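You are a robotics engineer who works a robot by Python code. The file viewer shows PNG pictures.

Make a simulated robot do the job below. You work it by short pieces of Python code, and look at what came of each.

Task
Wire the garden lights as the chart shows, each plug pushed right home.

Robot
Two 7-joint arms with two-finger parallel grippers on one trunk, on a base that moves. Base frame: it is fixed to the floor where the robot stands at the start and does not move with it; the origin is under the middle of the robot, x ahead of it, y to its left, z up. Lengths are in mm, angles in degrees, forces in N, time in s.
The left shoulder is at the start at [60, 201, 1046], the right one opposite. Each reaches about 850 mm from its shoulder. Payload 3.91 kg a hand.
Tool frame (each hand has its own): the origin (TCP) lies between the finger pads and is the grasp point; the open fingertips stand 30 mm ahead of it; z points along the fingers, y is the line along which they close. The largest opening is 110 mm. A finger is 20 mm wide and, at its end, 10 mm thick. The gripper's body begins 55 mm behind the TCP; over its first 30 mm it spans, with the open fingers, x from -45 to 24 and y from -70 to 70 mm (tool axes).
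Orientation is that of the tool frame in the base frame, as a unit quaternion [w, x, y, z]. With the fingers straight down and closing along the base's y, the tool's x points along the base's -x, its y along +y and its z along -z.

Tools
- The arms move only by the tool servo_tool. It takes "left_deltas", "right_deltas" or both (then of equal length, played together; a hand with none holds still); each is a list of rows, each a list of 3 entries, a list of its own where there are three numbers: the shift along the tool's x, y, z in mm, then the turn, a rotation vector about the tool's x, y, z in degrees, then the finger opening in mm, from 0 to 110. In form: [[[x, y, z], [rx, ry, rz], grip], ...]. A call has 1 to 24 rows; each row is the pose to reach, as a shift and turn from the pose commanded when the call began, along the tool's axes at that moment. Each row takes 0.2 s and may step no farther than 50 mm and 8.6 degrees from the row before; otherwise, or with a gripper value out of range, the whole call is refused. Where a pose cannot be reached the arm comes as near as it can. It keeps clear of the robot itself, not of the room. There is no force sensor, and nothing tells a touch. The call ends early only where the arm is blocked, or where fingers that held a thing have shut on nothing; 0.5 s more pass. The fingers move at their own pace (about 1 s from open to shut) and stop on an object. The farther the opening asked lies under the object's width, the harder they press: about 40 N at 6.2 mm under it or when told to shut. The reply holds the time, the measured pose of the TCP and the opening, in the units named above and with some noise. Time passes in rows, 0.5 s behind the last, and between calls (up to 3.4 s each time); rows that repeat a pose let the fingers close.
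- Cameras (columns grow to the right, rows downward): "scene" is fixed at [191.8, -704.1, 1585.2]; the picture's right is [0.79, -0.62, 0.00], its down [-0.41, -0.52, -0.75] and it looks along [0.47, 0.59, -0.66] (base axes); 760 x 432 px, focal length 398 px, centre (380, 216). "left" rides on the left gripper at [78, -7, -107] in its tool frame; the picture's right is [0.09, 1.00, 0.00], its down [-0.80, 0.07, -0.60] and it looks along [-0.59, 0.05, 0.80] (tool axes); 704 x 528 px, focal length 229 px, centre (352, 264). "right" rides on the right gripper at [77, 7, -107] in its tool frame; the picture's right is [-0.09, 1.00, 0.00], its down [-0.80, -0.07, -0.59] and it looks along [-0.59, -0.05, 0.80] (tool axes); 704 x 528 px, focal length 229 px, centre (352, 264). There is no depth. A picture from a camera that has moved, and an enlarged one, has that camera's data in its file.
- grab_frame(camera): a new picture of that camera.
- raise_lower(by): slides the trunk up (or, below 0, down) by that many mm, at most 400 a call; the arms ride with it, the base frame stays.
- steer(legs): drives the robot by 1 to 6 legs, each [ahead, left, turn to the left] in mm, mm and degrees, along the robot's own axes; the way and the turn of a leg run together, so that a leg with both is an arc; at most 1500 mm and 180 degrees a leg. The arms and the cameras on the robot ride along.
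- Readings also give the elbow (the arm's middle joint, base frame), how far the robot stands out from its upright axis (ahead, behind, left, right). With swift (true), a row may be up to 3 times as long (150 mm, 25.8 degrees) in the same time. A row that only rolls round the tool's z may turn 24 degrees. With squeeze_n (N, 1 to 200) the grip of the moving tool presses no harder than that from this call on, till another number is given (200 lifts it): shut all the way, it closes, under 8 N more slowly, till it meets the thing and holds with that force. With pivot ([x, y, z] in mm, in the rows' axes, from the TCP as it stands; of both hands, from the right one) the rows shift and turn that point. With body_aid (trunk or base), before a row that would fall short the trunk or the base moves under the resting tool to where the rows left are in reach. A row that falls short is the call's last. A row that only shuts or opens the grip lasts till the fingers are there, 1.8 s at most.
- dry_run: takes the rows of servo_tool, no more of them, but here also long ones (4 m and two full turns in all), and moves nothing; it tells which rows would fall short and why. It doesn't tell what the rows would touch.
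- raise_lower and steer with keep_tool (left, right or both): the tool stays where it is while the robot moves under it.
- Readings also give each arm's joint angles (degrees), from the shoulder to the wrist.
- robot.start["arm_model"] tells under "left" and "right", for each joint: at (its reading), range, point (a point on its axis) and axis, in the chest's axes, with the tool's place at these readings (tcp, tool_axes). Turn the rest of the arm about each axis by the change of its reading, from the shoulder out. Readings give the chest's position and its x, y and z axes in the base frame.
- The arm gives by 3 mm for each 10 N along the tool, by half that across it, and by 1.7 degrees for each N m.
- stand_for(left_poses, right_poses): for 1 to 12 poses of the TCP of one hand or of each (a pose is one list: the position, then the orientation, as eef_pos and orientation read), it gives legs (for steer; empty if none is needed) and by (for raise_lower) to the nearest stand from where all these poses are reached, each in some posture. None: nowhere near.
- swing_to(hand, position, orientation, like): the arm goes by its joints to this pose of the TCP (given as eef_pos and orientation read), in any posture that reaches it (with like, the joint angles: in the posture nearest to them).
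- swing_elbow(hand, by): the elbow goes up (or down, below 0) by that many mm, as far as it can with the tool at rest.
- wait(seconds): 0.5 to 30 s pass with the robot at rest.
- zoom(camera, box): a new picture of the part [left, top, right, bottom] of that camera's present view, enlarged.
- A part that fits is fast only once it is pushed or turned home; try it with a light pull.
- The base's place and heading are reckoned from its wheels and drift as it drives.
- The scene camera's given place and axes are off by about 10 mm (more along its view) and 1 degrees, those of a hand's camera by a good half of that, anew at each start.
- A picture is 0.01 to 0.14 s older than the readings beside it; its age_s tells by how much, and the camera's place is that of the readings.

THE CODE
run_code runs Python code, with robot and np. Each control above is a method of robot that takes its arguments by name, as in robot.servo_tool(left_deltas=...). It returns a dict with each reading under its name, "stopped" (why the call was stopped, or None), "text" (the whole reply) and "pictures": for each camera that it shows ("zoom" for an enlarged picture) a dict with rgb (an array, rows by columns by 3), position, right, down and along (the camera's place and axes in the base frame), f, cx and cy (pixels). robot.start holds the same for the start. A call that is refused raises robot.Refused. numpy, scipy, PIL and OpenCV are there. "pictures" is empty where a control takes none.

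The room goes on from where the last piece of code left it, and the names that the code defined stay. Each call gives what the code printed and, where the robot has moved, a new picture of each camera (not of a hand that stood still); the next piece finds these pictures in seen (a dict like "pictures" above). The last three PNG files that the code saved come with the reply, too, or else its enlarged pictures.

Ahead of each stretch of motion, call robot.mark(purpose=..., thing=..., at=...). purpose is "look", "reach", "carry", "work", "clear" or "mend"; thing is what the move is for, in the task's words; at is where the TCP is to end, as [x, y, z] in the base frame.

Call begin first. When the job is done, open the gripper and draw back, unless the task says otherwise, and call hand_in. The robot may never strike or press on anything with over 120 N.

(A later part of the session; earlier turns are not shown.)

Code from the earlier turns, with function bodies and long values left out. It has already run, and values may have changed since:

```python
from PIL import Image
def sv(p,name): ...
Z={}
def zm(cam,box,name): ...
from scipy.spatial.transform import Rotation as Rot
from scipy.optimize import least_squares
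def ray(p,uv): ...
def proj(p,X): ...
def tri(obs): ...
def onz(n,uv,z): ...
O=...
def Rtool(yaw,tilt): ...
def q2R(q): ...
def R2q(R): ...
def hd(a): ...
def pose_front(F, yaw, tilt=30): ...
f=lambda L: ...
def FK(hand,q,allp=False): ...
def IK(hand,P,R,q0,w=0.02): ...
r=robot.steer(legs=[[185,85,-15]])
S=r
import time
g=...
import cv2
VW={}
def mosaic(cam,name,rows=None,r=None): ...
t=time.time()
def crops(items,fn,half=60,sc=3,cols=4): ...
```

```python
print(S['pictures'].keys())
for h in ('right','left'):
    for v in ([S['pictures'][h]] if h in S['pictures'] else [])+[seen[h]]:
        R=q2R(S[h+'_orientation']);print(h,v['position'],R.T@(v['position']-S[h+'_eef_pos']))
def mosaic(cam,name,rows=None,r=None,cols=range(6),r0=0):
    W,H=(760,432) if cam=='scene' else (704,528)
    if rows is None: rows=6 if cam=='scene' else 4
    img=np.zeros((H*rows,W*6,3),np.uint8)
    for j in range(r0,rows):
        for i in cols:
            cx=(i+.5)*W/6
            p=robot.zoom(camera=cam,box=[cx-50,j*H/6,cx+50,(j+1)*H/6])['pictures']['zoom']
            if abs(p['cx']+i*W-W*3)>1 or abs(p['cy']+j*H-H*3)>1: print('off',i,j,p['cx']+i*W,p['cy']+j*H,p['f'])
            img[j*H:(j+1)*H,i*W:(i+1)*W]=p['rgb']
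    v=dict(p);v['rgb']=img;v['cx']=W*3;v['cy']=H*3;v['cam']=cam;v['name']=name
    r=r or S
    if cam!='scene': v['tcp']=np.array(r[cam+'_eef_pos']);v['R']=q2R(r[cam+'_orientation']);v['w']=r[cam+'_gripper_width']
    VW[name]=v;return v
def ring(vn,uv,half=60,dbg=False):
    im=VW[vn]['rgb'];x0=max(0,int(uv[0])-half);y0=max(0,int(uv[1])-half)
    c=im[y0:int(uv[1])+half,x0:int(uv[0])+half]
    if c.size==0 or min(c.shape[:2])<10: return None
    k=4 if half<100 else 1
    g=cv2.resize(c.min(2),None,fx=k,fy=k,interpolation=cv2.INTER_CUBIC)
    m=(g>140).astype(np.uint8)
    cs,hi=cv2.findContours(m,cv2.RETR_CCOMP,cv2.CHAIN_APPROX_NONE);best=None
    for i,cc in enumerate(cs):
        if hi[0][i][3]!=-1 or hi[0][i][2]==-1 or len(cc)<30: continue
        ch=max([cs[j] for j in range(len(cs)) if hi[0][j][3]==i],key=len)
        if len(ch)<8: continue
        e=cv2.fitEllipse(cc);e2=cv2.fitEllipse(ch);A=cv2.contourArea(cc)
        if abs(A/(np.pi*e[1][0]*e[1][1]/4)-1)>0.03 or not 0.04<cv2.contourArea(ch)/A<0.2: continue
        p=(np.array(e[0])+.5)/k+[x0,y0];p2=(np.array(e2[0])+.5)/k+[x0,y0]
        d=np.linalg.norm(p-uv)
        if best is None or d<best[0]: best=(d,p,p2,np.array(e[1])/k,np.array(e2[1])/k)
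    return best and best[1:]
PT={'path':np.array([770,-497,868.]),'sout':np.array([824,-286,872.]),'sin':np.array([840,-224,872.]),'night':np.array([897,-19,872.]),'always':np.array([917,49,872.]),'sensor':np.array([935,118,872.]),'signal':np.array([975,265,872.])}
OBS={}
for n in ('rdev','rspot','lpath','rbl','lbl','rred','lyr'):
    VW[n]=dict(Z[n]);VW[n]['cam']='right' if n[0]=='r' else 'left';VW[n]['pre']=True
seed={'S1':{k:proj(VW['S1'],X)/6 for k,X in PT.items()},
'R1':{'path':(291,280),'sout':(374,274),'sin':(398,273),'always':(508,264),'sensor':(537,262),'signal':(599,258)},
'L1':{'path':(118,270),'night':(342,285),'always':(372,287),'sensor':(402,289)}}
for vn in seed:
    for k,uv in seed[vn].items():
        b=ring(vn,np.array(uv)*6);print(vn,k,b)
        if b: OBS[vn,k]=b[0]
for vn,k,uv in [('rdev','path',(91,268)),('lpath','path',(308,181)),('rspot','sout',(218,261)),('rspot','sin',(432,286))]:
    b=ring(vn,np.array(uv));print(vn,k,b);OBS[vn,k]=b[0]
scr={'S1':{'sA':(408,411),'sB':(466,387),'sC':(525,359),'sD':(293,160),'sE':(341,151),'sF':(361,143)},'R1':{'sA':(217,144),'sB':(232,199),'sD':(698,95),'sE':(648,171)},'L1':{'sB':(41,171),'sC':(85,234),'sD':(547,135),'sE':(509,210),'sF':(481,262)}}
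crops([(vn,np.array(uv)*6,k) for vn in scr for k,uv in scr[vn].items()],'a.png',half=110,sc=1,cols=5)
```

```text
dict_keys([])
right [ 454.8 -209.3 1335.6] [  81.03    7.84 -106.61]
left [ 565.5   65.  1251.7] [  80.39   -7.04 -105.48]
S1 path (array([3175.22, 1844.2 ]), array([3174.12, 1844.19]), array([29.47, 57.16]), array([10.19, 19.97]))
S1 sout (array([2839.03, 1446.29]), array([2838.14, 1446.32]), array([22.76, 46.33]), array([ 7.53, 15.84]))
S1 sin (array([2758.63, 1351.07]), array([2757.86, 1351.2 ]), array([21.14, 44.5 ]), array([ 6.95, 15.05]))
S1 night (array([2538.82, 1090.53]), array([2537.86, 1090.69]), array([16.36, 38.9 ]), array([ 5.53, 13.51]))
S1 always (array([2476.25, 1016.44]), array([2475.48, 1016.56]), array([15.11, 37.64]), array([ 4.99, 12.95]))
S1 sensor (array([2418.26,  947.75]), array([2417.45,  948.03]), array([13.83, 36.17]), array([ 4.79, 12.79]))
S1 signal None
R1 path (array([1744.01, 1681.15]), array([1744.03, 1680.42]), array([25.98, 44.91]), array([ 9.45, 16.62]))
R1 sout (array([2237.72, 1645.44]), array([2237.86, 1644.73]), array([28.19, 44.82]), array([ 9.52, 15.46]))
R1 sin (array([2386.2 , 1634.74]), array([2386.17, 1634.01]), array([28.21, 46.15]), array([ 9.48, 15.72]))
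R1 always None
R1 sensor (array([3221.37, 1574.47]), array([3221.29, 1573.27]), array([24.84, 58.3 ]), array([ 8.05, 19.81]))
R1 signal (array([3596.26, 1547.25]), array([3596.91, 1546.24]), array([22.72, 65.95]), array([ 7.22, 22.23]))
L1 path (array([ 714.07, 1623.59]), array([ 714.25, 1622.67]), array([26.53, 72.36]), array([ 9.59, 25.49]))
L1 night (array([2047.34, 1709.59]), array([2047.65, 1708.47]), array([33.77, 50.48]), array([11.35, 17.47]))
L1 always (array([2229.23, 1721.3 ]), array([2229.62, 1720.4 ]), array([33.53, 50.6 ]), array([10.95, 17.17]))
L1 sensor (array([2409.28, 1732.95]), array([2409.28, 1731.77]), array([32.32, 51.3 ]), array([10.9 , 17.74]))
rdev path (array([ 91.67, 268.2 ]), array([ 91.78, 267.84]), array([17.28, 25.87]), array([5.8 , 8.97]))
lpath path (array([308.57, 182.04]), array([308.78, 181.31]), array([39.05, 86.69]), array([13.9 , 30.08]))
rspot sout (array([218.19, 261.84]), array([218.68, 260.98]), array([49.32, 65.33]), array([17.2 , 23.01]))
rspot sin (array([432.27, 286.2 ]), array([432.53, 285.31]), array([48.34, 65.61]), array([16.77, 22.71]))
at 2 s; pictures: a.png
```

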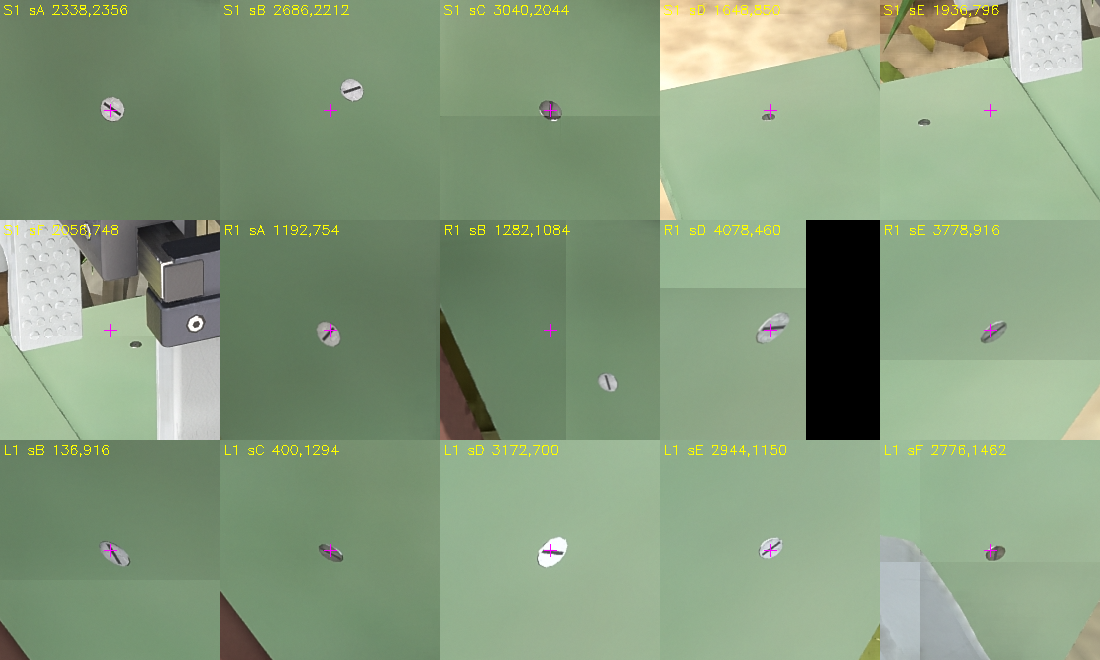

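```python
A=np.array
for vn,d in {'S1':{'sA':(2450.5,2465.5),'sB':(2818,2302),'sC':(3150.5,2155),'sD':(1756.5,967.5),'sE':(1980.5,918.5),'sF':(2192,872.5)},
'R1':{'sA':(1300.5,868),'sB':(1450,1246.5),'sD':(4190.5,568),'sE':(3891,1028)},
'L1':{'sB':(251.5,1029.5),'sC':(511,1406.5),'sD':(3284.5,812),'sE':(3055,1258),'sF':(2891,1575)},'rbl':{'sA':(14,37),'sB':(61,321)}}.items():
    for k,uv in d.items():
        OBS[vn,k]=A(uv,float)
        if k not in PT: PT[k]=onz(VW[vn],uv,820)
VW['tr']=dict(Z['tr']);VW['tr']['cam']='scene';OBS['tr','signal']=ring('tr',A([227,135]))[0]
GO={'R1':{'b0':(1072.2,2120),'b1':(1514.7,2095.7),'b2':(2654.7,2033),'b3':(3150.7,2005.7),'f0':(1585,1400.5),'f1':(1637.5,1548),'f2':(2641.5,1316.5),'f3':(2617.5,1474.5)},
'L1':{'b0':(1314.5,1903),'b1':(1698.5,1925.2),'b2':(2596,1977.2),'b3':(2950,1998),'f0':(1645,1340.5),'f1':(1664,1481),'f2':(2594.5,1414.5),'f3':(2551,1548)}}
def orth(M):
    u,s,vt=np.linalg.svd(M);return u@vt
NOM={'right':(A([77.3,6.8,-107.2]),orth(A([[-0.0875,-0.8014,-0.5917],[0.9962,-0.0702,-0.052],[0,-0.594,0.8045]]))),
     'left':(A([77.6,-6.9,-107.]),orth(A([[0.0875,-0.8014,-0.5917],[0.9962,0.0702,0.052],[0,-0.594,0.8045]])))}
def Cm(v): return orth(np.c_[v['right'],v['down'],v['along']])
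CAL={c:np.zeros(7) for c in ('scene','right','left')};CAL['pre']=np.zeros(6);CAL['g']=A([24,46,25,-65,8,0,30.]);CAL['tz']=A([820.])
DV={}
def rv(x): return cv2.Rodrigues(np.radians(np.asarray(x,float)))[0]
def camof(vn,cal=None,dv=None):
    cal=cal or CAL;dv=DV if dv is None else dv
    v=VW[vn] if isinstance(vn,str) else vn;c=cal[v['cam']]
    if 'C' not in v: v['C']=Cm(v)
    C=v['C'];p=v['position']+C@c[:3];C=C@rv(c[3:6])
    if isinstance(vn,str) and vn in dv: p=p+dv[vn][:3];C=rv(dv[vn][3:])@C
    if v.get('pre'): Rp=rv(cal['pre'][3:]);o=A([400,0,1200.]);p=Rp@(p-o)+o+cal['pre'][:3];C=Rp@C
    return dict(position=p,right=C[:,0],down=C[:,1],along=C[:,2],f=v['f']*(1+c[6]/100),cx=v['cx'],cy=v['cy'])
def camtool(vn,cal=None):
    cal=cal or CAL;v=VW[vn];c=cal[v['cam']];p,C=NOM[v['cam']];p=p+C@c[:3];C=C@rv(c[3:6])
    return dict(position=p,right=C[:,0],down=C[:,1],along=C[:,2],f=v['f']*(1+c[6]/100),cx=v['cx'],cy=v['cy'])
def gpt(k,g,w):
    i=int(k[1])
    if k[0]=='b': return A([g[0],[-g[1],-g[2],g[2],g[1]][i],g[3]])
    return A([g[4]*[1,-1,1,-1][i],(w/2+g[5])*[-1,-1,1,1][i],g[6]])
SOCK=['path','sout','sin','night','always','sensor','signal']
SIG=dict(p=0.4,r=0.08,f=0.5)
EXTRA=[]
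def BA(verbose=True):
    for vn in {o[0] for o in OBS}:
        if VW[vn]['cam']!='scene' and not VW[vn].get('pre') and vn not in DV: DV[vn]=np.zeros(6)
    bl=[(D,k,len(D[k])) for D in (CAL,DV,PT) for k in D];x0=np.concatenate([D[k] for D,k,n in bl])
    def un(x):
        out={id(CAL):{},id(DV):{},id(PT):{}};i=0
        for D,k,n in bl: out[id(D)][k]=x[i:i+n];i+=n
        return out[id(CAL)],out[id(DV)],out[id(PT)]
    def res(x,lab=False):
        cal,dv,pt=un(x);cs={vn:camof(vn,cal,dv) for vn in {o[0] for o in OBS}};r=[];L=[]
        for (vn,k),uv in OBS.items(): r.append((proj(cs[vn],pt[k])-uv)/(0.7 if k in SOCK else 1.3));L.append((vn,k))
        for vn in GO:
            ct=camtool(vn,cal)
            for k,uv in GO[vn].items(): r.append((proj(ct,gpt(k,cal['g'],VW[vn]['w']))-uv)/(1 if k[0]=='b' else 3));L.append((vn,k))
        for c,s in (('scene',1),('right',.6),('left',.6)): r.append(cal[c]/A([10*s,10*s,15*s,s,s,s,SIG['f']]));L.append(c)
        r.append(cal['pre']/A([5,5,1,.1,.1,.5]));L.append('pre')
        r.append((cal['g']-[24,46,25,-65,8,0,30])/A([2,10,10,10,3,1,1.]));L.append('g')
        for vn in dv: r.append(dv[vn]/A([SIG['p']]*3+[SIG['r']]*3));L.append(vn)
        r.append(A([(pt[k][2]-cal['tz'][0])/0.2 for k in pt if len(k)==2 and k[0]=='s']));L.append('plane')
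        r.append(A([pt['sout'][2]-pt['sin'][2],pt['night'][2]-pt['always'][2],pt['night'][2]-pt['sensor'][2]])/0.2);L.append('level')
        for e in EXTRA: r.append(e(cal,dv,pt));L.append('extra')
        return list(zip(L,r)) if lab else np.concatenate(r)
    s=least_squares(res,x0,x_scale='jac',loss='soft_l1',f_scale=3,max_nfev=30);cal,dv,pt=un(s.x);CAL.update(cal);DV.update(dv);PT.update(pt)
    sc,sd,sp=un(np.sqrt(np.diag(np.linalg.pinv(s.jac.T@s.jac))))
    if verbose:
        print('cost',2*s.cost,'dof',len(s.fun)-len(x0))
        for k in CAL: print(k,CAL[k],'+-',sc[k])
        for k in SOCK: print(k,PT[k],'+-',sp[k])
        print('big',[(l,r.round(1)) for l,r in res(s.x,True) if np.abs(r).max()>2])
BA()
print({k:PT[k] for k in PT if len(k)==2},DV)
```

```text
cost 20.138415059631 dof 75
scene [ 6.92  2.94 11.34 -0.28 -0.16 -0.56  0.08] +- [2.57 3.08 5.09 0.12 0.13 0.14 0.39]
right [-0.58 -3.51  7.39 -0.2   0.22  0.07  0.11] +- [0.17 0.79 2.45 0.18 0.07 0.04 0.3 ]
left [ 0.48 -2.13 -8.88  0.15 -0.47  0.09  0.07] +- [0.19 0.85 2.76 0.21 0.08 0.04 0.38]
pre [ 1.   -0.24 -0.04  0.02  0.01  0.09] +- [1.59 1.44 0.77 0.08 0.09 0.12]
g [ 23.54  45.51  24.98 -63.62   9.57   0.34  29.85] +- [1.02 1.1  0.6  1.82 0.21 0.88 0.98]
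tz [816.82] +- [3.62]
path [ 773.18 -496.95  862.4 ] +- [2.53 2.01 3.5 ]
sout [ 828.89 -285.5   862.43] +- [2.69 1.23 3.56]
sin [ 845.37 -223.36  862.44] +- [2.73 1.07 3.56]
night [898.55 -21.9  862.49] +- [2.71 0.89 3.33]
always [916.48  45.96 862.48] +- [2.77 0.93 3.34]
sensor [934.49 113.94 862.49] +- [2.81 1.06 3.33]
signal [973.43 259.59 861.97] +- [4.34 3.23 4.31]
big []
{'sA': array([ 439.11, -489.42,  816.82]), 'sB': array([ 567.7 , -523.34,  816.81]), 'sC': array([ 696.16, -557.56,  816.84]), 'sD': array([668.97, 378.88, 816.82]), 'sE': array([797.39, 344.96, 816.82]), 'sF': array([925.81, 310.9 , 816.83])} {'R1': array([-0.15,  0.  , -0.26, -0.03,  0.14, -0.02]), 'L1': array([ 0.14,  0.  ,  0.28, -0.04, -0.1 ,  0.03])}
at 2 s; pictures: none, as the robot has not moved
```

```python
def cmask(c,col):
    c=c.astype(np.float32);R,G,B=c[...,0],c[...,1],c[...,2]
    if col=='b': return (B-np.maximum(R,G)*1.0>0.16*B+4)
    if col=='r': return (R-np.maximum(G,B)>0.25*R+4)
    if col=='y': return (R-B>0.36*R+6)&(R>G*0.98)
TH=np.linspace(0,2*np.pi,72,endpoint=False);DIRS=np.c_[np.cos(TH),np.sin(TH)][::2]
def cylpts(F,a,r,L):
    e1=np.cross(a,[0.1,0.2,1]);e1/=np.linalg.norm(e1);e2=np.cross(a,e1)
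    c=r*(np.outer(np.cos(TH),e1)+np.outer(np.sin(TH),e2));return np.r_[F+c,F-L*a+c]
PR,PL=8.5,28.
def blob(vn,F,yaw,col):
    cam=camof(vn);P=proj(cam,cylpts(F,hd(yaw),PR,PL));c0=P.mean(0);h=int(np.ptp(P,axis=0).max()*1.1)
    x0=max(0,int(c0[0])-h);y0=max(0,int(c0[1])-h)
    c=VW[vn]['rgb'][y0:int(c0[1])+h,x0:int(c0[0])+h]
    m=cmask(c,col).astype(np.uint8);m=cv2.morphologyEx(m,cv2.MORPH_OPEN,np.ones((3,3),np.uint8))
    n,lb,st,ce=cv2.connectedComponentsWithStats(m)
    pm=np.zeros(m.shape,np.uint8);cv2.fillConvexPoly(pm,cv2.convexHull((P-[x0,y0]).astype(np.int32)),1)
    i=1+np.argmax([((lb==j)&(pm>0)).sum() for j in range(1,n)])
    ys,xs=np.nonzero(lb==i);H=cv2.convexHull(np.c_[xs,ys].astype(np.int32))[:,0]+[x0+.5,y0+.5]
    return H
def fitplug(views,F,yaw,col,free=False,fn=None):
    F=A(F,float)
    for it in range(2):
        Hs={vn:blob(vn,F,yaw,col) for vn in views};cs={vn:camof(vn) for vn in views}
        def res(x):
            P=cylpts(x[:3],hd(x[3]),x[4],x[5])
            r=[(proj(cs[vn],P)@DIRS.T).max(0)-(Hs[vn]@DIRS.T).max(0)-.4 for vn in views]
            w=0.05 if free else 30
            return np.r_[np.concatenate(r),w*(x[2]-CAL['tz'][0]-x[4]+.3),w*(x[4]-PR),w*(x[5]-PL)]
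        s=least_squares(res,np.r_[F,yaw,PR,PL],loss='soft_l1');F=s.x[:3];yaw=s.x[3]
    print(col,s.x,'rms',np.sqrt(np.mean(s.fun**2)).round(2))
    if fn:
        T=[]
        for vn in views:
            P=proj(cs[vn],cylpts(F,hd(yaw),s.x[4],s.x[5]));c0=P.mean(0);h=np.ptp(P,axis=0).max()*1.2;k=200/h
            c=cv2.warpAffine(VW[vn]['rgb'],A([[k,0,200-k*(c0[0]-.5)],[0,k,200-k*(c0[1]-.5)]]),(400,400))
            for p in (P-c0)*k+200: cv2.circle(c,(int(round(p[0])),int(round(p[1]))),0,(255,255,255),-1)
            T.append(c)
        Image.fromarray(np.hstack(T)).save(fn)
    return s.x
PLG={}
PLG['b1']=fitplug(['S1','R1','L1'],[470,-443,825],-136,'b',True,'a.png')
PLG['b2']=fitplug(['S1','R1','L1'],[497,-472,825],-136,'b',True)
PLG['r1']=fitplug(['S1','R1','L1'],[789,-16,825],19,'r',True,'b.png')
PLG['r2']=fitplug(['S1','L1'],[803,-52,825],19,'r',True)
PLG['y1']=fitplug(['S1','R1','L1'],[720,120,825],45,'y',True,'c.png')
PLG['y2']=fitplug(['S1','R1','L1'],[750,95,825],45,'y',True)
for n in ('bl','yr'): VW[n]=dict(Z[n]);VW[n]['cam']='scene'
for k in ('b1tip','b1tail','b2tip','b2tail','r1tip','r1tail'):
    X,e=tri([(camof(n),uv) for n,uv in O[k]]);x=PLG[k[:2]];print(k,X,e,(X-x[:3])@hd(x[3]),(X-x[:3])@hd(x[3]+90))
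```

```text
b [ 467.04 -445.28  824.43 -136.81    7.52   27.56] rms 1.4
b [ 493.78 -473.9   824.49 -136.77    7.53   27.44] rms 1.06
r [788.03 -19.3  824.6   19.2    7.59  27.99] rms 0.51
r [801.1  -56.05 824.59  19.26   7.5   28.1 ] rms 0.5
y [715.9  113.69 824.31  46.34   7.58  28.2 ] rms 0.68
y [744.21  87.66 824.01  46.72   7.71  28.12] rms 17.58
b1tip [ 460.46 -451.4   825.88] [0.32 0.68 0.67] 8.976686457555404 -0.04093055746190627
b1tail [ 494.1  -418.87  825.42] [0.6  1.03 0.44] -37.80739701527717 -0.7350405216681123
b2tip [ 487.37 -479.72  826.23] [0.33 0.62 0.56] 8.657908446572938 -0.15027581512438903
b2tail [ 520.8  -447.25  825.39] [0.53 1.04 0.53] -37.93992921191651 -0.9075976185104823
r1tip [795.14 -16.94 825.03] [0.55 0.56 0.9 ] 7.489531655095387 -0.10459350625605263
r1tail [753.42 -31.53 823.96] [0.83 0.74 0.25] -36.70860553939237 -0.1682106267600555
at 2 s; pictures: a.png, b.png, c.png
```

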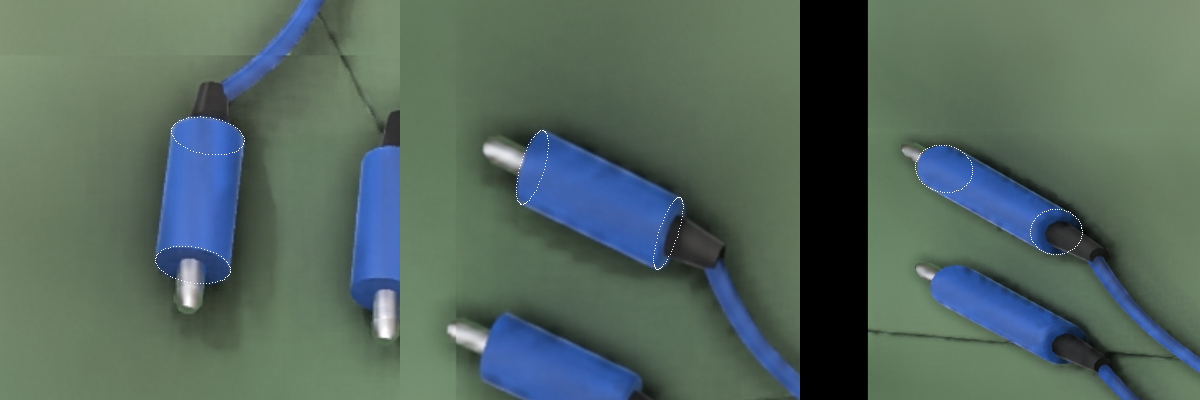

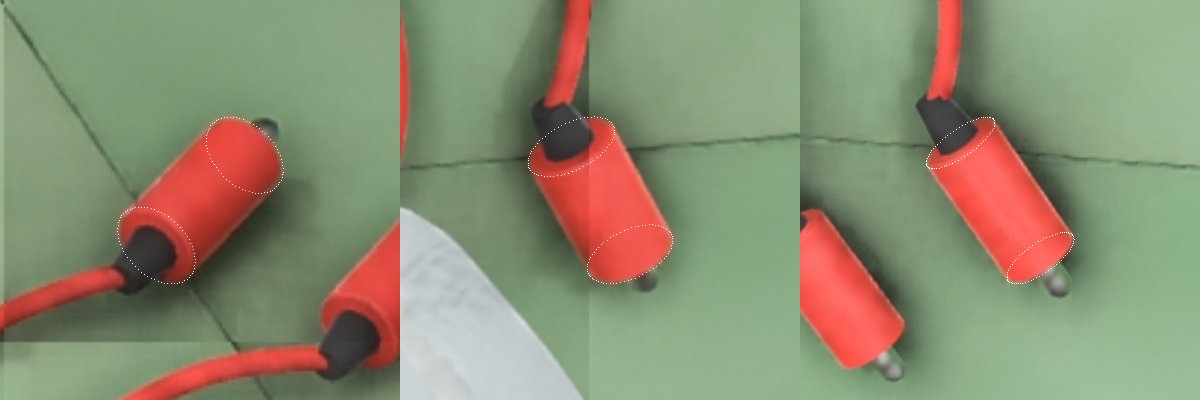

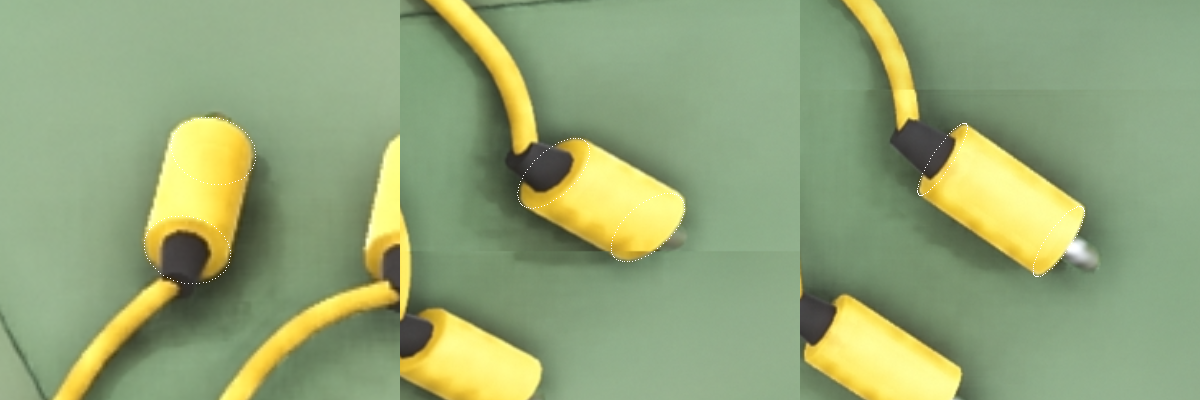

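```python
PR,PL=7.5,28.;YI=-14.82;U=hd(YI);V=hd(YI+90)
X,e=tri([(camof('S1'),A([478.3,191.8])*6),(camof('R1'),A([393,312])*6)]);print('lens',X,e,(X-PT['sin'])@U,X[2]-817)
X,e=tri([(camof('S1'),A([575,234])*6),(camof('L1'),A([12,372])*6)]);print('hat',X,e,(X-PT['sin'])@U,X[2]-817)
from scipy.spatial.transform import Slerp
from scipy.special import comb
def cur(h):
    p=robot.grab_frame(camera=h)['pictures'][h];R=Cm(p)@NOM[h][1].T
    return p['position']-R@NOM[h][0],R
def bez(P,s):
    P=A(P,float);n=len(P)-1;return sum(comb(n,i)*s**i*(1-s)**(n-i)*P[i] for i in range(n+1))
def prof(n,a=0.3):
    t=np.linspace(0,1,1001);v=np.minimum(1,np.minimum(t,1-t)/a)+0.04;c=np.r_[0,np.cumsum((v[1:]+v[:-1])/2)];return np.interp(np.arange(1,n+1)/n,t,c/c[-1])
def plan(h,ctrl,R1,g0,g1,start=None,rs=(0,1),vmax=42,wmax=8.3,nmin=2):
    p0,R0=start or cur(h);w=Rot.from_matrix(R0.T@R1).as_rotvec(degrees=True)
    for n in range(nmin,49):
        ss=prof(n);ps=A([R0.T@(bez([p0]+list(ctrl),s)-p0) for s in ss]);k=np.clip((ss-rs[0])/(rs[1]-rs[0]),0,1)
        if np.linalg.norm(np.diff(np.r_[[[0,0,0]],ps],axis=0),axis=1).max()<=vmax and np.diff(np.r_[0,k]).max()*np.linalg.norm(w)<=wmax: break
    return [[p.round(2).tolist(),(w*kk).round(3).tolist(),round(float(g0+(g1-g0)*min(1,(i+1)/max(1,int(n*0.6)))),1)] for i,(p,kk) in enumerate(zip(ps,k))]
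LOG=[]
def go(h,rows,**kw):
    global S
    S=robot.servo_tool(**{h+'_deltas':rows},**kw);LOG.append((h,rows,{k:v for k,v in S.items() if k!='pictures'},{k:v for k,v in S['pictures'].get(h,{}).items() if k!='rgb'}))
    print('stopped',S['stopped'],'t',S['clock'],S[h+'_eef_pos'],S[h+'_orientation'],'w',S[h+'_gripper_width'],S[h+'_joint angles'],'chest',S['chest position'])
    p,R=cur(h);print(' settled',p,'yaw %.2f tilt %.2f roll %.2f'%(np.degrees(np.arctan2(-R[0,1],R[1,1])),np.degrees(np.arccos(-R[2,2])),np.degrees(np.arcsin(R[2,1]))))
    return S
def grasp_pose(x): return x[:3]-27.5*hd(x[3])+[0,0,25.0],Rtool(x[3],30)
G,RG=grasp_pose(PLG['b2']);pre=G+[0,0,35]-hd(PLG['b2'][3])*8
rows=plan('right',[pre+[20,20,170],pre],RG,110,30);print(len(rows),G,pre)
print(robot.dry_run(right_deltas=rows)['text'])
```

```text
lens [ 848.34 -254.91  988.95] [3.06 3.06] 10.948405842753221 171.94943663496042
hat [ 802.95 -510.33 1075.14] [0.36 0.36] 32.39545277704468 258.1394216676508
21 [ 513.82 -455.06  849.49] [ 519.64 -449.58  884.49]
every row is in reach
at 2 s; pictures: scene
```

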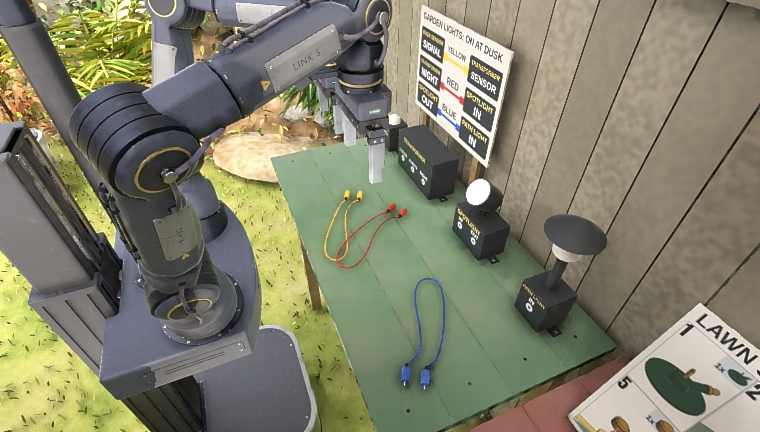

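```python
robot.mark(purpose='reach',thing='blue lead, first plug',at=G.round(1).tolist())
go('right',rows)
mosaic('right','R2');mosaic('scene','S2',cols=range(2,5),r0=3)
c=camof('R2');ct=camtool('R2')
crops([('R2',proj(c,PT[k]),k) for k in ('sA','sB')]+[('R2',proj(ct,gpt(k,CAL['g'],VW['R2']['w'])),k) for k in ('f0','f1','f2','f3')],'a.png',half=75,sc=2,cols=3)
fitplug(['R2'],PLG['b2'][:3],PLG['b2'][3],'b',False);fitplug(['R2','S1'],PLG['b2'][:3],PLG['b2'][3],'b',True,'b.png')
print(LOG[-1][3])
```

```text
stopped None t 6.5 [520.9, -449.9, 885.4] [0.094, 0.898, 0.358, -0.24] w 30.5 [4.6, 39.6, -13.7, 91.7, -44.9, 63.1, 135.0] chest [198.9, 61.0, 1044.7]
 settled [ 518.81 -450.39  884.67] yaw -136.49 tilt 29.79 roll -0.05
b [ 488.8  -476.57  824.04 -137.19    7.52   27.99] rms 2.4
b [ 492.08 -473.85  827.06 -137.17    7.31   27.32] rms 2.53
{}
at 7 s; pictures: scene, right, a.png, b.png
```

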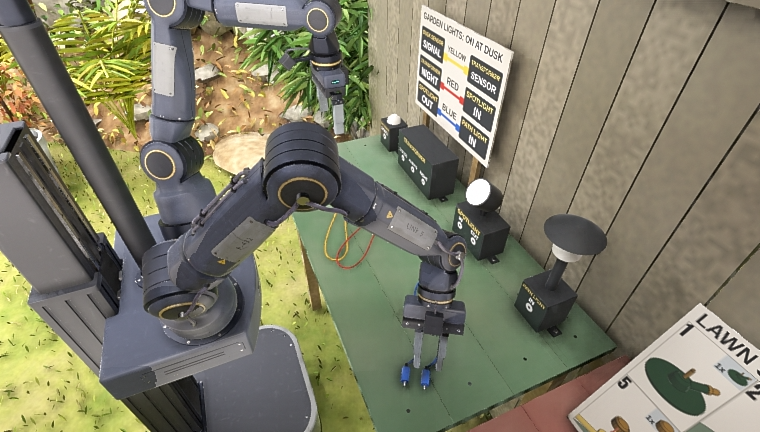

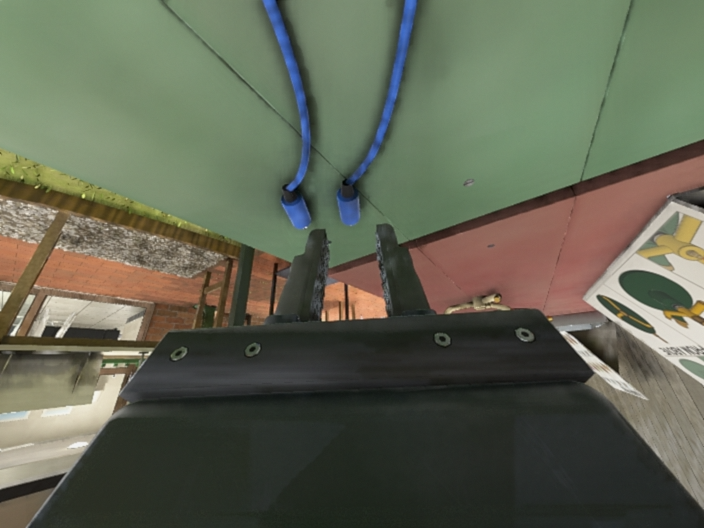

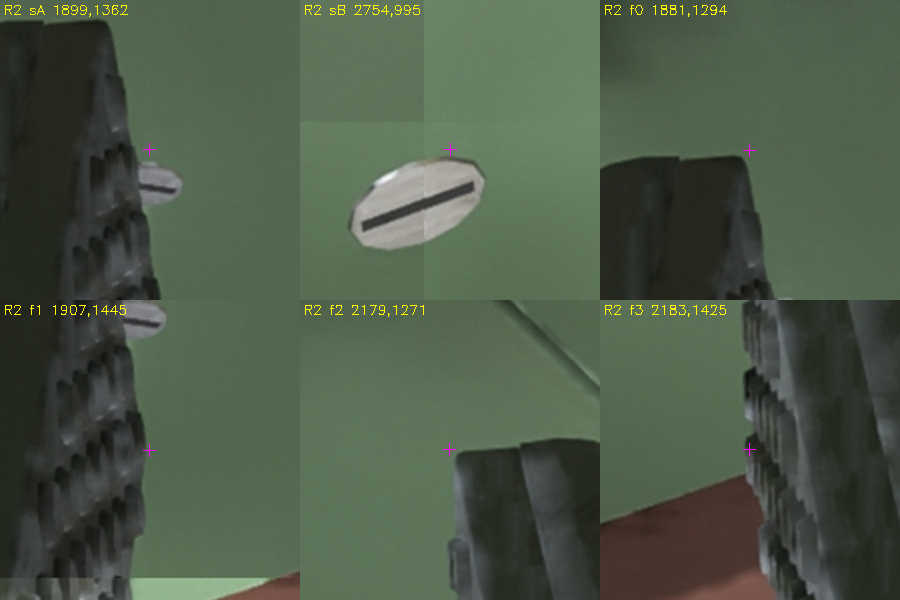

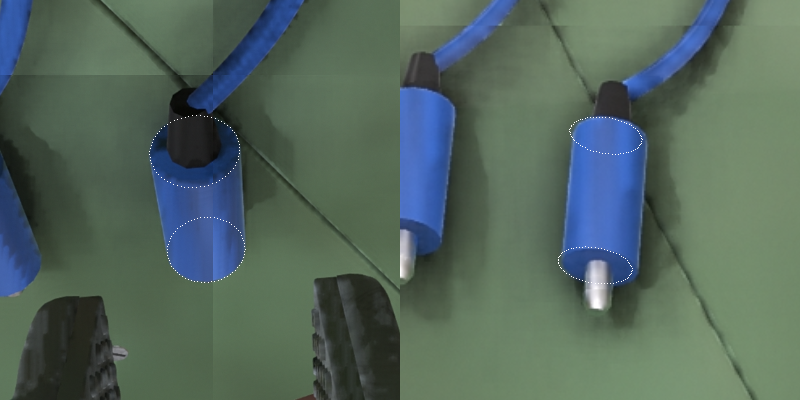

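```python
OBS['R2','sB']=A([2813,1096.5]);GO['R2']={'f0':(1881+143/2,1294+155/2),'f2':(2179+155/2,1271+152/2)}
SIL={}
def addsil(name,x,views,col):
    PT[name]=A(x[:4],float)
    for vn in views: SIL[vn,name]=(blob(vn,x[:3],x[3],col)@DIRS.T).max(0)+.4
def silres(cal,dv,pt):
    r=[]
    for (vn,k),sv_ in SIL.items():
        x=pt[k];r.append(((proj(camof(vn,cal,dv),cylpts(x[:3],hd(x[3]),PR,PL))@DIRS.T).max(0)-sv_)[::2]/3)
    r.append([(pt[k][2]-cal['tz'][0]-7.2)/0.3 for k in pt if k[0]=='P'])
    return np.concatenate(r)
EXTRA[:]=[silres]
addsil('Pb1',PLG['b1'],['S1','R1','L1','R2'],'b');addsil('Pb2',PLG['b2'],['S1','R1','L1','R2'],'b')
addsil('Pr1',PLG['r1'],['S1','R1','L1'],'r');addsil('Py1',PLG['y1'],['S1','R1','L1'],'y')
SIG['f']=0.2
BA();print(DV,PT['Pb2'],PT['Pb1'])
def tcpof(vn,adj=True):
    v=VW[vn];c=camof(vn if adj else v);ct=camtool(vn);R=Cm(c)@Cm(ct).T;return c['position']-R@ct['position'],R
p,R=tcpof('R2');print(p)
crops([('S2',proj(camof('S2'),p+R@gpt(k,CAL['g'],30.2)),k) for k in ('f0','f1','f2','f3')],'a.png',half=50,sc=3)
```

```text
cost 94.38979999625766 dof 321
scene [ 4.84  1.77  8.48 -0.3  -0.11 -0.57  0.03] +- [1.72 2.01 2.05 0.1  0.1  0.11 0.19]
right [-0.51 -3.25  5.08 -0.22  0.18  0.1  -0.01] +- [0.15 0.6  0.89 0.1  0.06 0.04 0.14]
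left [  0.56  -1.87 -11.59   0.12  -0.5    0.1    0.13] +- [0.15 0.62 0.95 0.12 0.06 0.04 0.16]
pre [ 0.31 -0.41 -0.13  0.02  0.02  0.14] +- [1.4  1.24 0.76 0.08 0.09 0.12]
g [ 23.87  46.26  25.4  -65.13   9.68   1.11  29.61] +- [0.86 0.72 0.39 1.05 0.14 0.23 0.93]
tz [819.02] +- [1.]
path [ 771.72 -497.51  864.46] +- [0.61 0.75 1.13]
sout [ 827.71 -285.79  864.33] +- [0.75 0.65 1.28]
sin [ 844.22 -223.55  864.32] +- [0.78 0.65 1.28]
night [897.42 -21.98 864.46] +- [0.83 0.71 1.21]
always [915.38  45.9  864.45] +- [0.91 0.75 1.22]
sensor [933.4  113.92 864.47] +- [0.96 0.81 1.21]
signal [972.33 259.52 863.98] +- [3.2  2.98 2.92]
big [('R1', array([-0.6, -0.3, -0.2, -0.6,  2.3, -0.3])), ('extra', array([-0.1, -0.2, -0.1, -0.2, -0.3,  0.3, -0.1, -0. ,  0.1,  0.3,  0.1,
        0.2,  0.2, -0.2, -0.3, -0.3, -0.1, -0.1,  0.1, -0.3, -0.6, -0.3,
       -0.1, -0.2, -0.2,  0. ,  0.1, -0. ,  0.1,  0. ,  0.2,  0.1,  0. ,
       -0.2,  0.1, -0. ,  1.2,  2.4,  1.4, -0.1, -0.4, -0. , -0.4,  0.2,
        0.6,  1. ,  1.1,  0.9,  0.7,  0.5,  0.3, -0.4,  0.3,  0.5,  0.5,
        0.6,  1. ,  0.8,  0.8,  0.8,  0.5,  0.2,  0.4, -0. , -0.2, -0.5,
        1. ,  4.7,  1.3,  0.1,  0.3,  0.3,  0.1, -0.2, -0.1, -0. , -0. ,
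        0.4,  0.1,  0.1,  0. , -0.1, -0.1, -0. , -0.1, -0.4, -0.5, -0.3,
       -0. ,  0.1,  0. ,  0.4,  0. ,  0.1,  0.1, -0.1,  0. ,  0.1,  0.3,
        0.2,  0.2, -0. ,  0.2,  0.2,  0.1, -0.2,  0.1, -0.1,  0.8,  1.6,
        1.6,  0. , -0.2, -0.1, -0.2,  0. ,  0.5,  1. ,  0.7,  0.8,  0.6,
        0.5,  0.3, -0.2,  0.2,  0.3,  0.4,  0.3,  0.6,  0.7,  0.6,  0.6,
        0.5,  0.4,  0.1,  0.1,  0. , -0. , -0.2,  2.2,  2. ,  0.1, -0.4,
       -0. ,  0.3,  0.1, -0. , -0.1, -0.1, -0.1,  0.2,  0.5,  0. , -0.1,
       -0. , -0.2, -0.2, -0.1, -0. , -0.3, -0.1,  0. , -0. , -0.1, -0.1,
       -0.5, -0.1, -0. ,  0. , -0. , -0.2, -0.1, -0.2, -0.1,  0.6, -0.2,
       -0.2, -0.1, -0.2, -0.2,  0.1,  0. , -0.2, -0. ,  0. ,  0.1, -0.1,
       -0.3, -0.1,  0.2, -0.2, -0.3, -0.2, -0.3, -0.1,  0.1, -0.1,  0.1,
        0.2, -0.4, -0.3, -0.3, -0.2,  0.4,  0.3, -0.2, -0.3, -0.3,  0.2,
        0.1,  0.1,  0. , -0.4, -0.1,  0.1,  0.1,  0.3, -0.3, -0.3, -0.3,
       -0. ,  0.1, -0.6, -0.2, -0.2, -0.1, -0.2,  0.5, -0.3, -0.3, -0.4,
       -0.6, -0. , -0.1, -0.1, -0.1, -0.5, -0.3, -0.1,  0. , -0. , -0.2,
       -0.1, -0.1, -0.4, -0.2, -0.2, -0. ,  0. , -0.2, -0.1, -0.1,  0.8,
        0.5,  0.2,  0. ]))]
{'R1': array([-0.23, -0.13, -0.09, -0.04,  0.18, -0.02]), 'L1': array([ 0.04,  0.24,  0.29, -0.04, -0.08,  0.02]), 'R2': array([ 0.18, -0.1 , -0.16, -0.04, -0.02, -0.03])} [ 491.62 -474.44  826.37 -137.12] [ 464.88 -445.63  826.44 -137.02]
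[ 518.97 -450.48  884.53]
at 7 s; pictures: a.png
```

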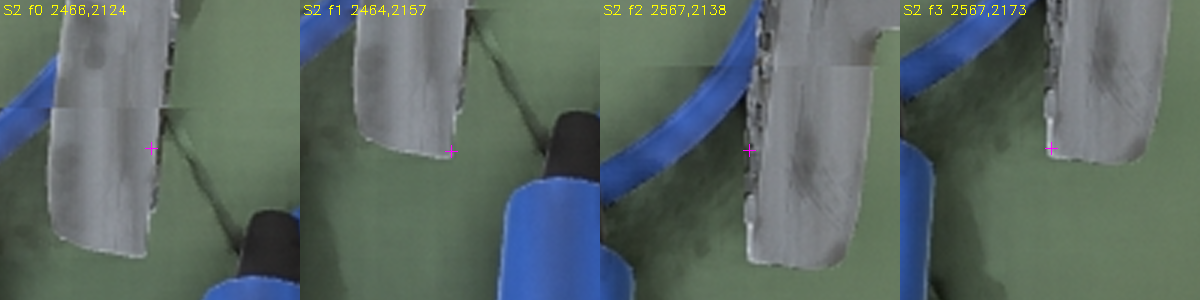

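```python
G,RG=grasp_pose(PT['Pb2'])
rows=plan('right',[G],RG,30,30,start=tcpof('R2'),vmax=16)
rows+=[[rows[-1][0],rows[-1][1],0]]
robot.mark(purpose='reach',thing='blue lead, first plug',at=G.round(1).tolist())
print(G);go('right',rows)
mosaic('right','R3',cols=range(2,5),r0=2);mosaic('scene','S3',cols=range(3,4),r0=4)
crops([('R3',(2112,1400),'')],'a.png',half=300,sc=1.2,cols=1);crops([('S3',proj(camof('S3'),G-[0,0,20]),'')],'b.png',half=150,sc=2,cols=1)
```

```text
[ 511.78 -455.73  851.37]
stopped None t 9.0 [512.6, -454.8, 850.5] [0.093, 0.9, 0.35, -0.244] w 12.9 [6.1, 43.5, -15.0, 92.1, -45.6, 59.1, 137.3] chest [199.0, 61.0, 1044.7]
 settled [ 511.28 -455.8   852.17] yaw -137.65 tilt 30.44 roll -0.22
at 9 s; pictures: scene, right, a.png, b.png
```

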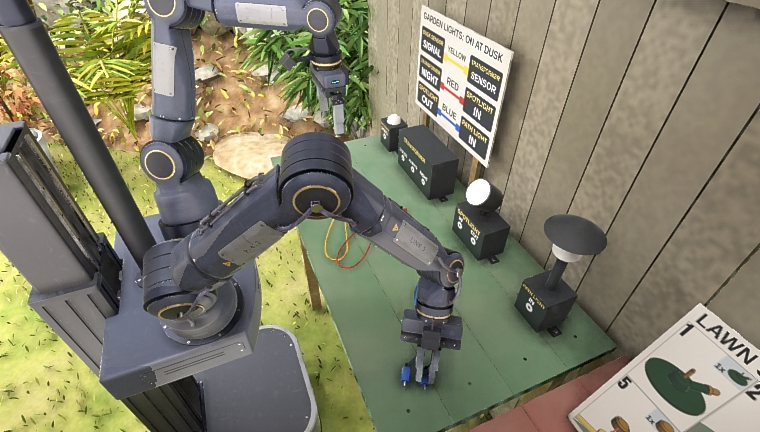

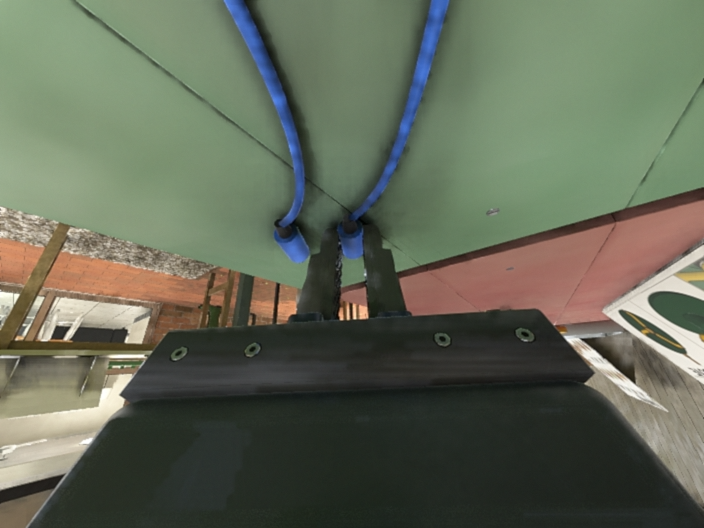

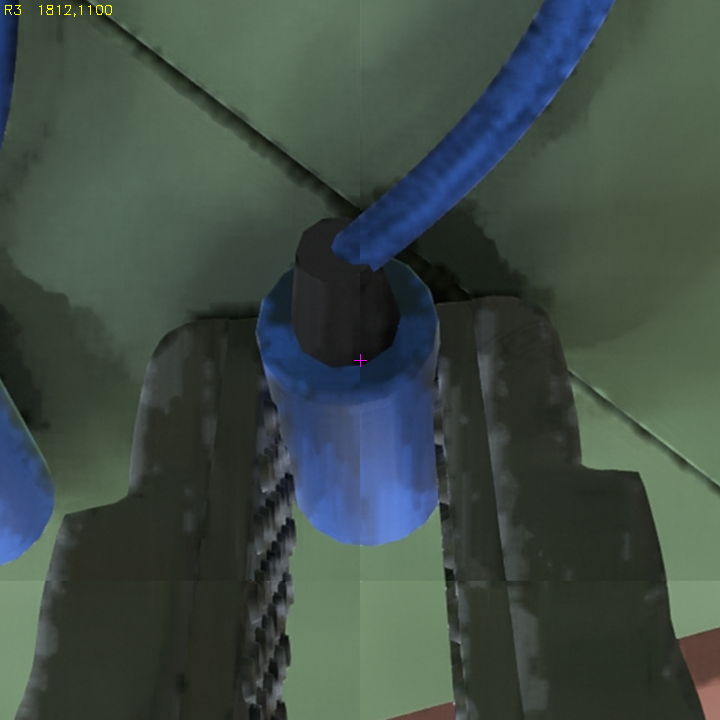

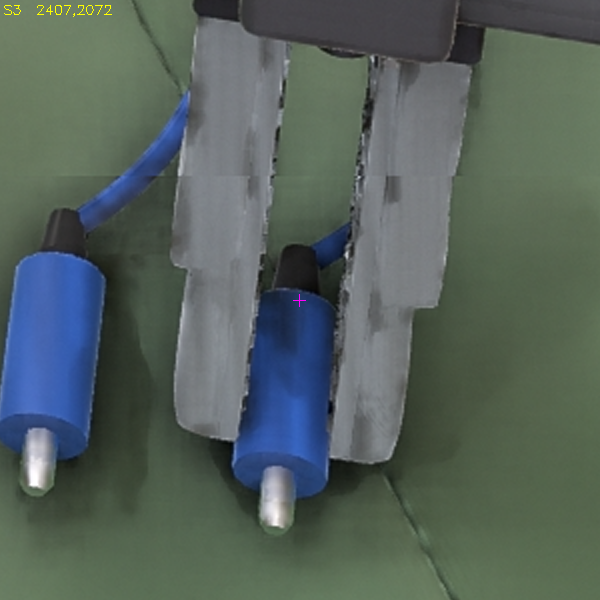

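```python
def camof(vn,cal=None,dv=None):
    cal=cal or CAL;dv=DV if dv is None else dv
    v=VW[vn] if isinstance(vn,str) else vn;c=cal[v['cam']]
    if 'C' not in v: v['C']=Cm(v)
    C=v['C'];p=v['position']+C@c[:3];C=C@rv(c[3:6])
    if isinstance(vn,str) and vn in dv:
        o=v['position']-v['C']@NOM[v['cam']][1].T@NOM[v['cam']][0];Rd=rv(dv[vn][3:]);p=o+Rd@(p-o)+dv[vn][:3];C=Rd@C
    if v.get('pre'): Rp=rv(cal['pre'][3:]);o=A([400,0,1200.]);p=Rp@(p-o)+o+cal['pre'][:3];C=Rp@C
    return dict(position=p,right=C[:,0],down=C[:,1],along=C[:,2],f=v['f']*(1+c[6]/100),cx=v['cx'],cy=v['cy'])
SIG.update(p=0.6,r=0.2)
for k in [k for k in OBS if VW[k[0]].get('pre')]: del OBS[k]
CMD={'right':[np.eye(4),[]],'left':[np.eye(4),[]]}
def T4(p,R): T=np.eye(4);T[:3,:3]=R;T[:3,3]=p;return T
def cmd(h,n=8):
    T,L=CMD[h];E=[M@np.linalg.inv(Tk)@T for Tk,M in L[-n:]]
    R=orth(sum(e[:3,:3] for e in E));R0=R@T[:3,:3].T
    return np.mean([M[:3,3]+R0@(T[:3,3]-Tk[:3,3]) for Tk,M in L[-n:]],0),R
for (h,rows_,r_,_),vn in zip(LOG,('R2','R3')):
    CMD[h][0]=CMD[h][0]@T4(rows_[-1][0],rv(rows_[-1][1]));CMD[h][1]+=[(CMD[h][0],T4(r_[h+'_eef_pos'],q2R(r_[h+'_orientation']))),(CMD[h][0],T4(*tcpof(vn,False)))]
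def desc(p,R): return str(p)+' yaw %.2f tilt %.2f roll %.2f'%(np.degrees(np.arctan2(-R[0,1],R[1,1])),np.degrees(np.arccos(-R[2,2])),np.degrees(np.arcsin(R[2,1])))
def go(h,rows,free=True,**kw):
    global S
    S=robot.servo_tool(**{h+'_deltas':rows},**kw);LOG.append((h,rows,{k:v for k,v in S.items() if k!='pictures'},None))
    print('stopped',S['stopped'],'t',S['clock'],'w',S[h+'_gripper_width'],S[h+'_joint angles'],'chest',S['chest position'])
    if S['stopped']: print(S['text'])
    for hh,rr in [(h,rows)]+[(k[:-7],v) for k,v in kw.items() if k.endswith('_deltas')]:
        m1=(A(S[hh+'_eef_pos']),q2R(S[hh+'_orientation']));m2=cur(hh)
        CMD[hh][0]=CMD[hh][0]@T4(rr[-1][0],rv(rr[-1][1]))
        if free: CMD[hh][1]+=[(CMD[hh][0],T4(*m1)),(CMD[hh][0],T4(*m2))]
        print(hh,'reply  ',desc(*m1));print(hh,'settled',desc(*m2));print(hh,'cmd    ',desc(*cmd(hh)))
def fitheld(vn,col,fn=None,x0=(0,0,0,0,0),wa=1.0):
    # plug pose in the tool frame: forward, left, up, pitch up, yaw left
    ct=camtool(vn);B=Rtool(0,30).T
    def mod(x): return B@(A([27.5,0,-25.])+x[:3]),B@(hd(x[4])*np.cos(np.radians(x[3]))+[0,0,np.sin(np.radians(x[3]))])
    P=proj(ct,cylpts(*mod(A(x0,float)),PR,PL));c0=P.mean(0);h=220;X0=int(c0[0])-h;Y0=int(c0[1])-h
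    c=VW[vn]['rgb'][Y0:Y0+2*h,X0:X0+2*h].copy();m=cmask(c,col).astype(np.uint8)
    m=cv2.morphologyEx(m,cv2.MORPH_OPEN,np.ones((3,3),np.uint8))
    cs,_=cv2.findContours(m,cv2.RETR_EXTERNAL,cv2.CHAIN_APPROX_NONE);E=np.concatenate([k[:,0] for k in cs if len(k)>100])+[X0+.5,Y0+.5]
    D=np.c_[np.cos(TH),np.sin(TH)]
    def sd(x,E):
        H=cv2.convexHull(proj(ct,cylpts(*mod(x),PR,PL)).astype(np.float32),returnPoints=False)[:,0];Q=proj(ct,cylpts(*mod(x),PR,PL))[H]
        e=np.roll(Q,-1,0)-Q;n=np.c_[e[:,1],-e[:,0]];n/=np.linalg.norm(n,axis=1)[:,None];n*=np.sign(((Q-Q.mean(0))*n).sum(1))[:,None]
        return (E@n.T-(Q*n).sum(1)).max(1)+.5
    x=A(x0,float)
    for th in (16,8,4):
        Es=E[np.abs(sd(x,E))<th]
        s=least_squares(lambda x:np.r_[sd(x,Es),(x-x0)*A([wa,.1,.1,.1,.1])],x,loss='soft_l1');x=s.x
    print('held',vn,x,'n',len(Es),'rms %.2f'%np.sqrt(np.mean(s.fun**2)))
    if fn:
        c=cv2.resize(c,None,fx=2,fy=2)
        for p in (proj(ct,cylpts(*mod(x),PR,PL))-[X0,Y0])*2-.5: cv2.circle(c,(int(round(p[0])),int(round(p[1]))),1,(255,255,255),-1)
        Image.fromarray(c).save(fn)
    return x,mod(x)
fitheld('R3','b')
def ins_pose(k,d): return PT[k]-(27.5+d)*U+[0,0,25.],Rtool(YI,30)
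p0,R0=cmd('right');print(desc(p0,R0))
Pi,Ri=ins_pose('sout',25)
rows=plan('right',[p0+[0,0,90],Pi-70*U+[0,0,25],Pi],Ri,0,0,start=(p0,R0),rs=(0.04,1));print(len(rows))
d=robot.dry_run(right_deltas=rows)['text'];print(d)
if d.startswith('every'):
    robot.mark(purpose='carry',thing='blue plug to spotlight OUT',at=ins_pose('sout',0)[0].round(1).tolist())
    go('right',rows);mosaic('right','R4');mosaic('scene','S4',cols=range(2,5),r0=2)
    fitheld('R4','b','a.png')
    crops([('S4',proj(camof('S4'),PT['sout']-25*U),'')],'b.png',half=150,sc=2.5,cols=1)
```

```text
held R3 [ 7.94 -0.62 -3.06  4.06  0.64] n 427 rms 1.86
[ 512.22 -455.34  851.62] yaw -137.37 tilt 30.19 roll -0.15
22
every row is in reach
stopped None t 13.8 w 12.9 [5.0, 49.4, 14.1, 84.2, -66.0, 31.4, 49.6] chest [199.3, 61.3, 1044.7]
right reply   [ 777.1 -271.9  890.1] yaw -14.78 tilt 30.18 roll -0.06
right settled [ 774.99 -270.99  889.59] yaw -14.83 tilt 30.23 roll -0.00
right cmd     [ 776.62 -272.03  889.63] yaw -14.82 tilt 30.07 roll -0.01
held R4 [-1.06 -0.07  0.65 -0.6  -0.17] n 401 rms 1.40
at 14 s; pictures: scene, right, a.png, b.png
```

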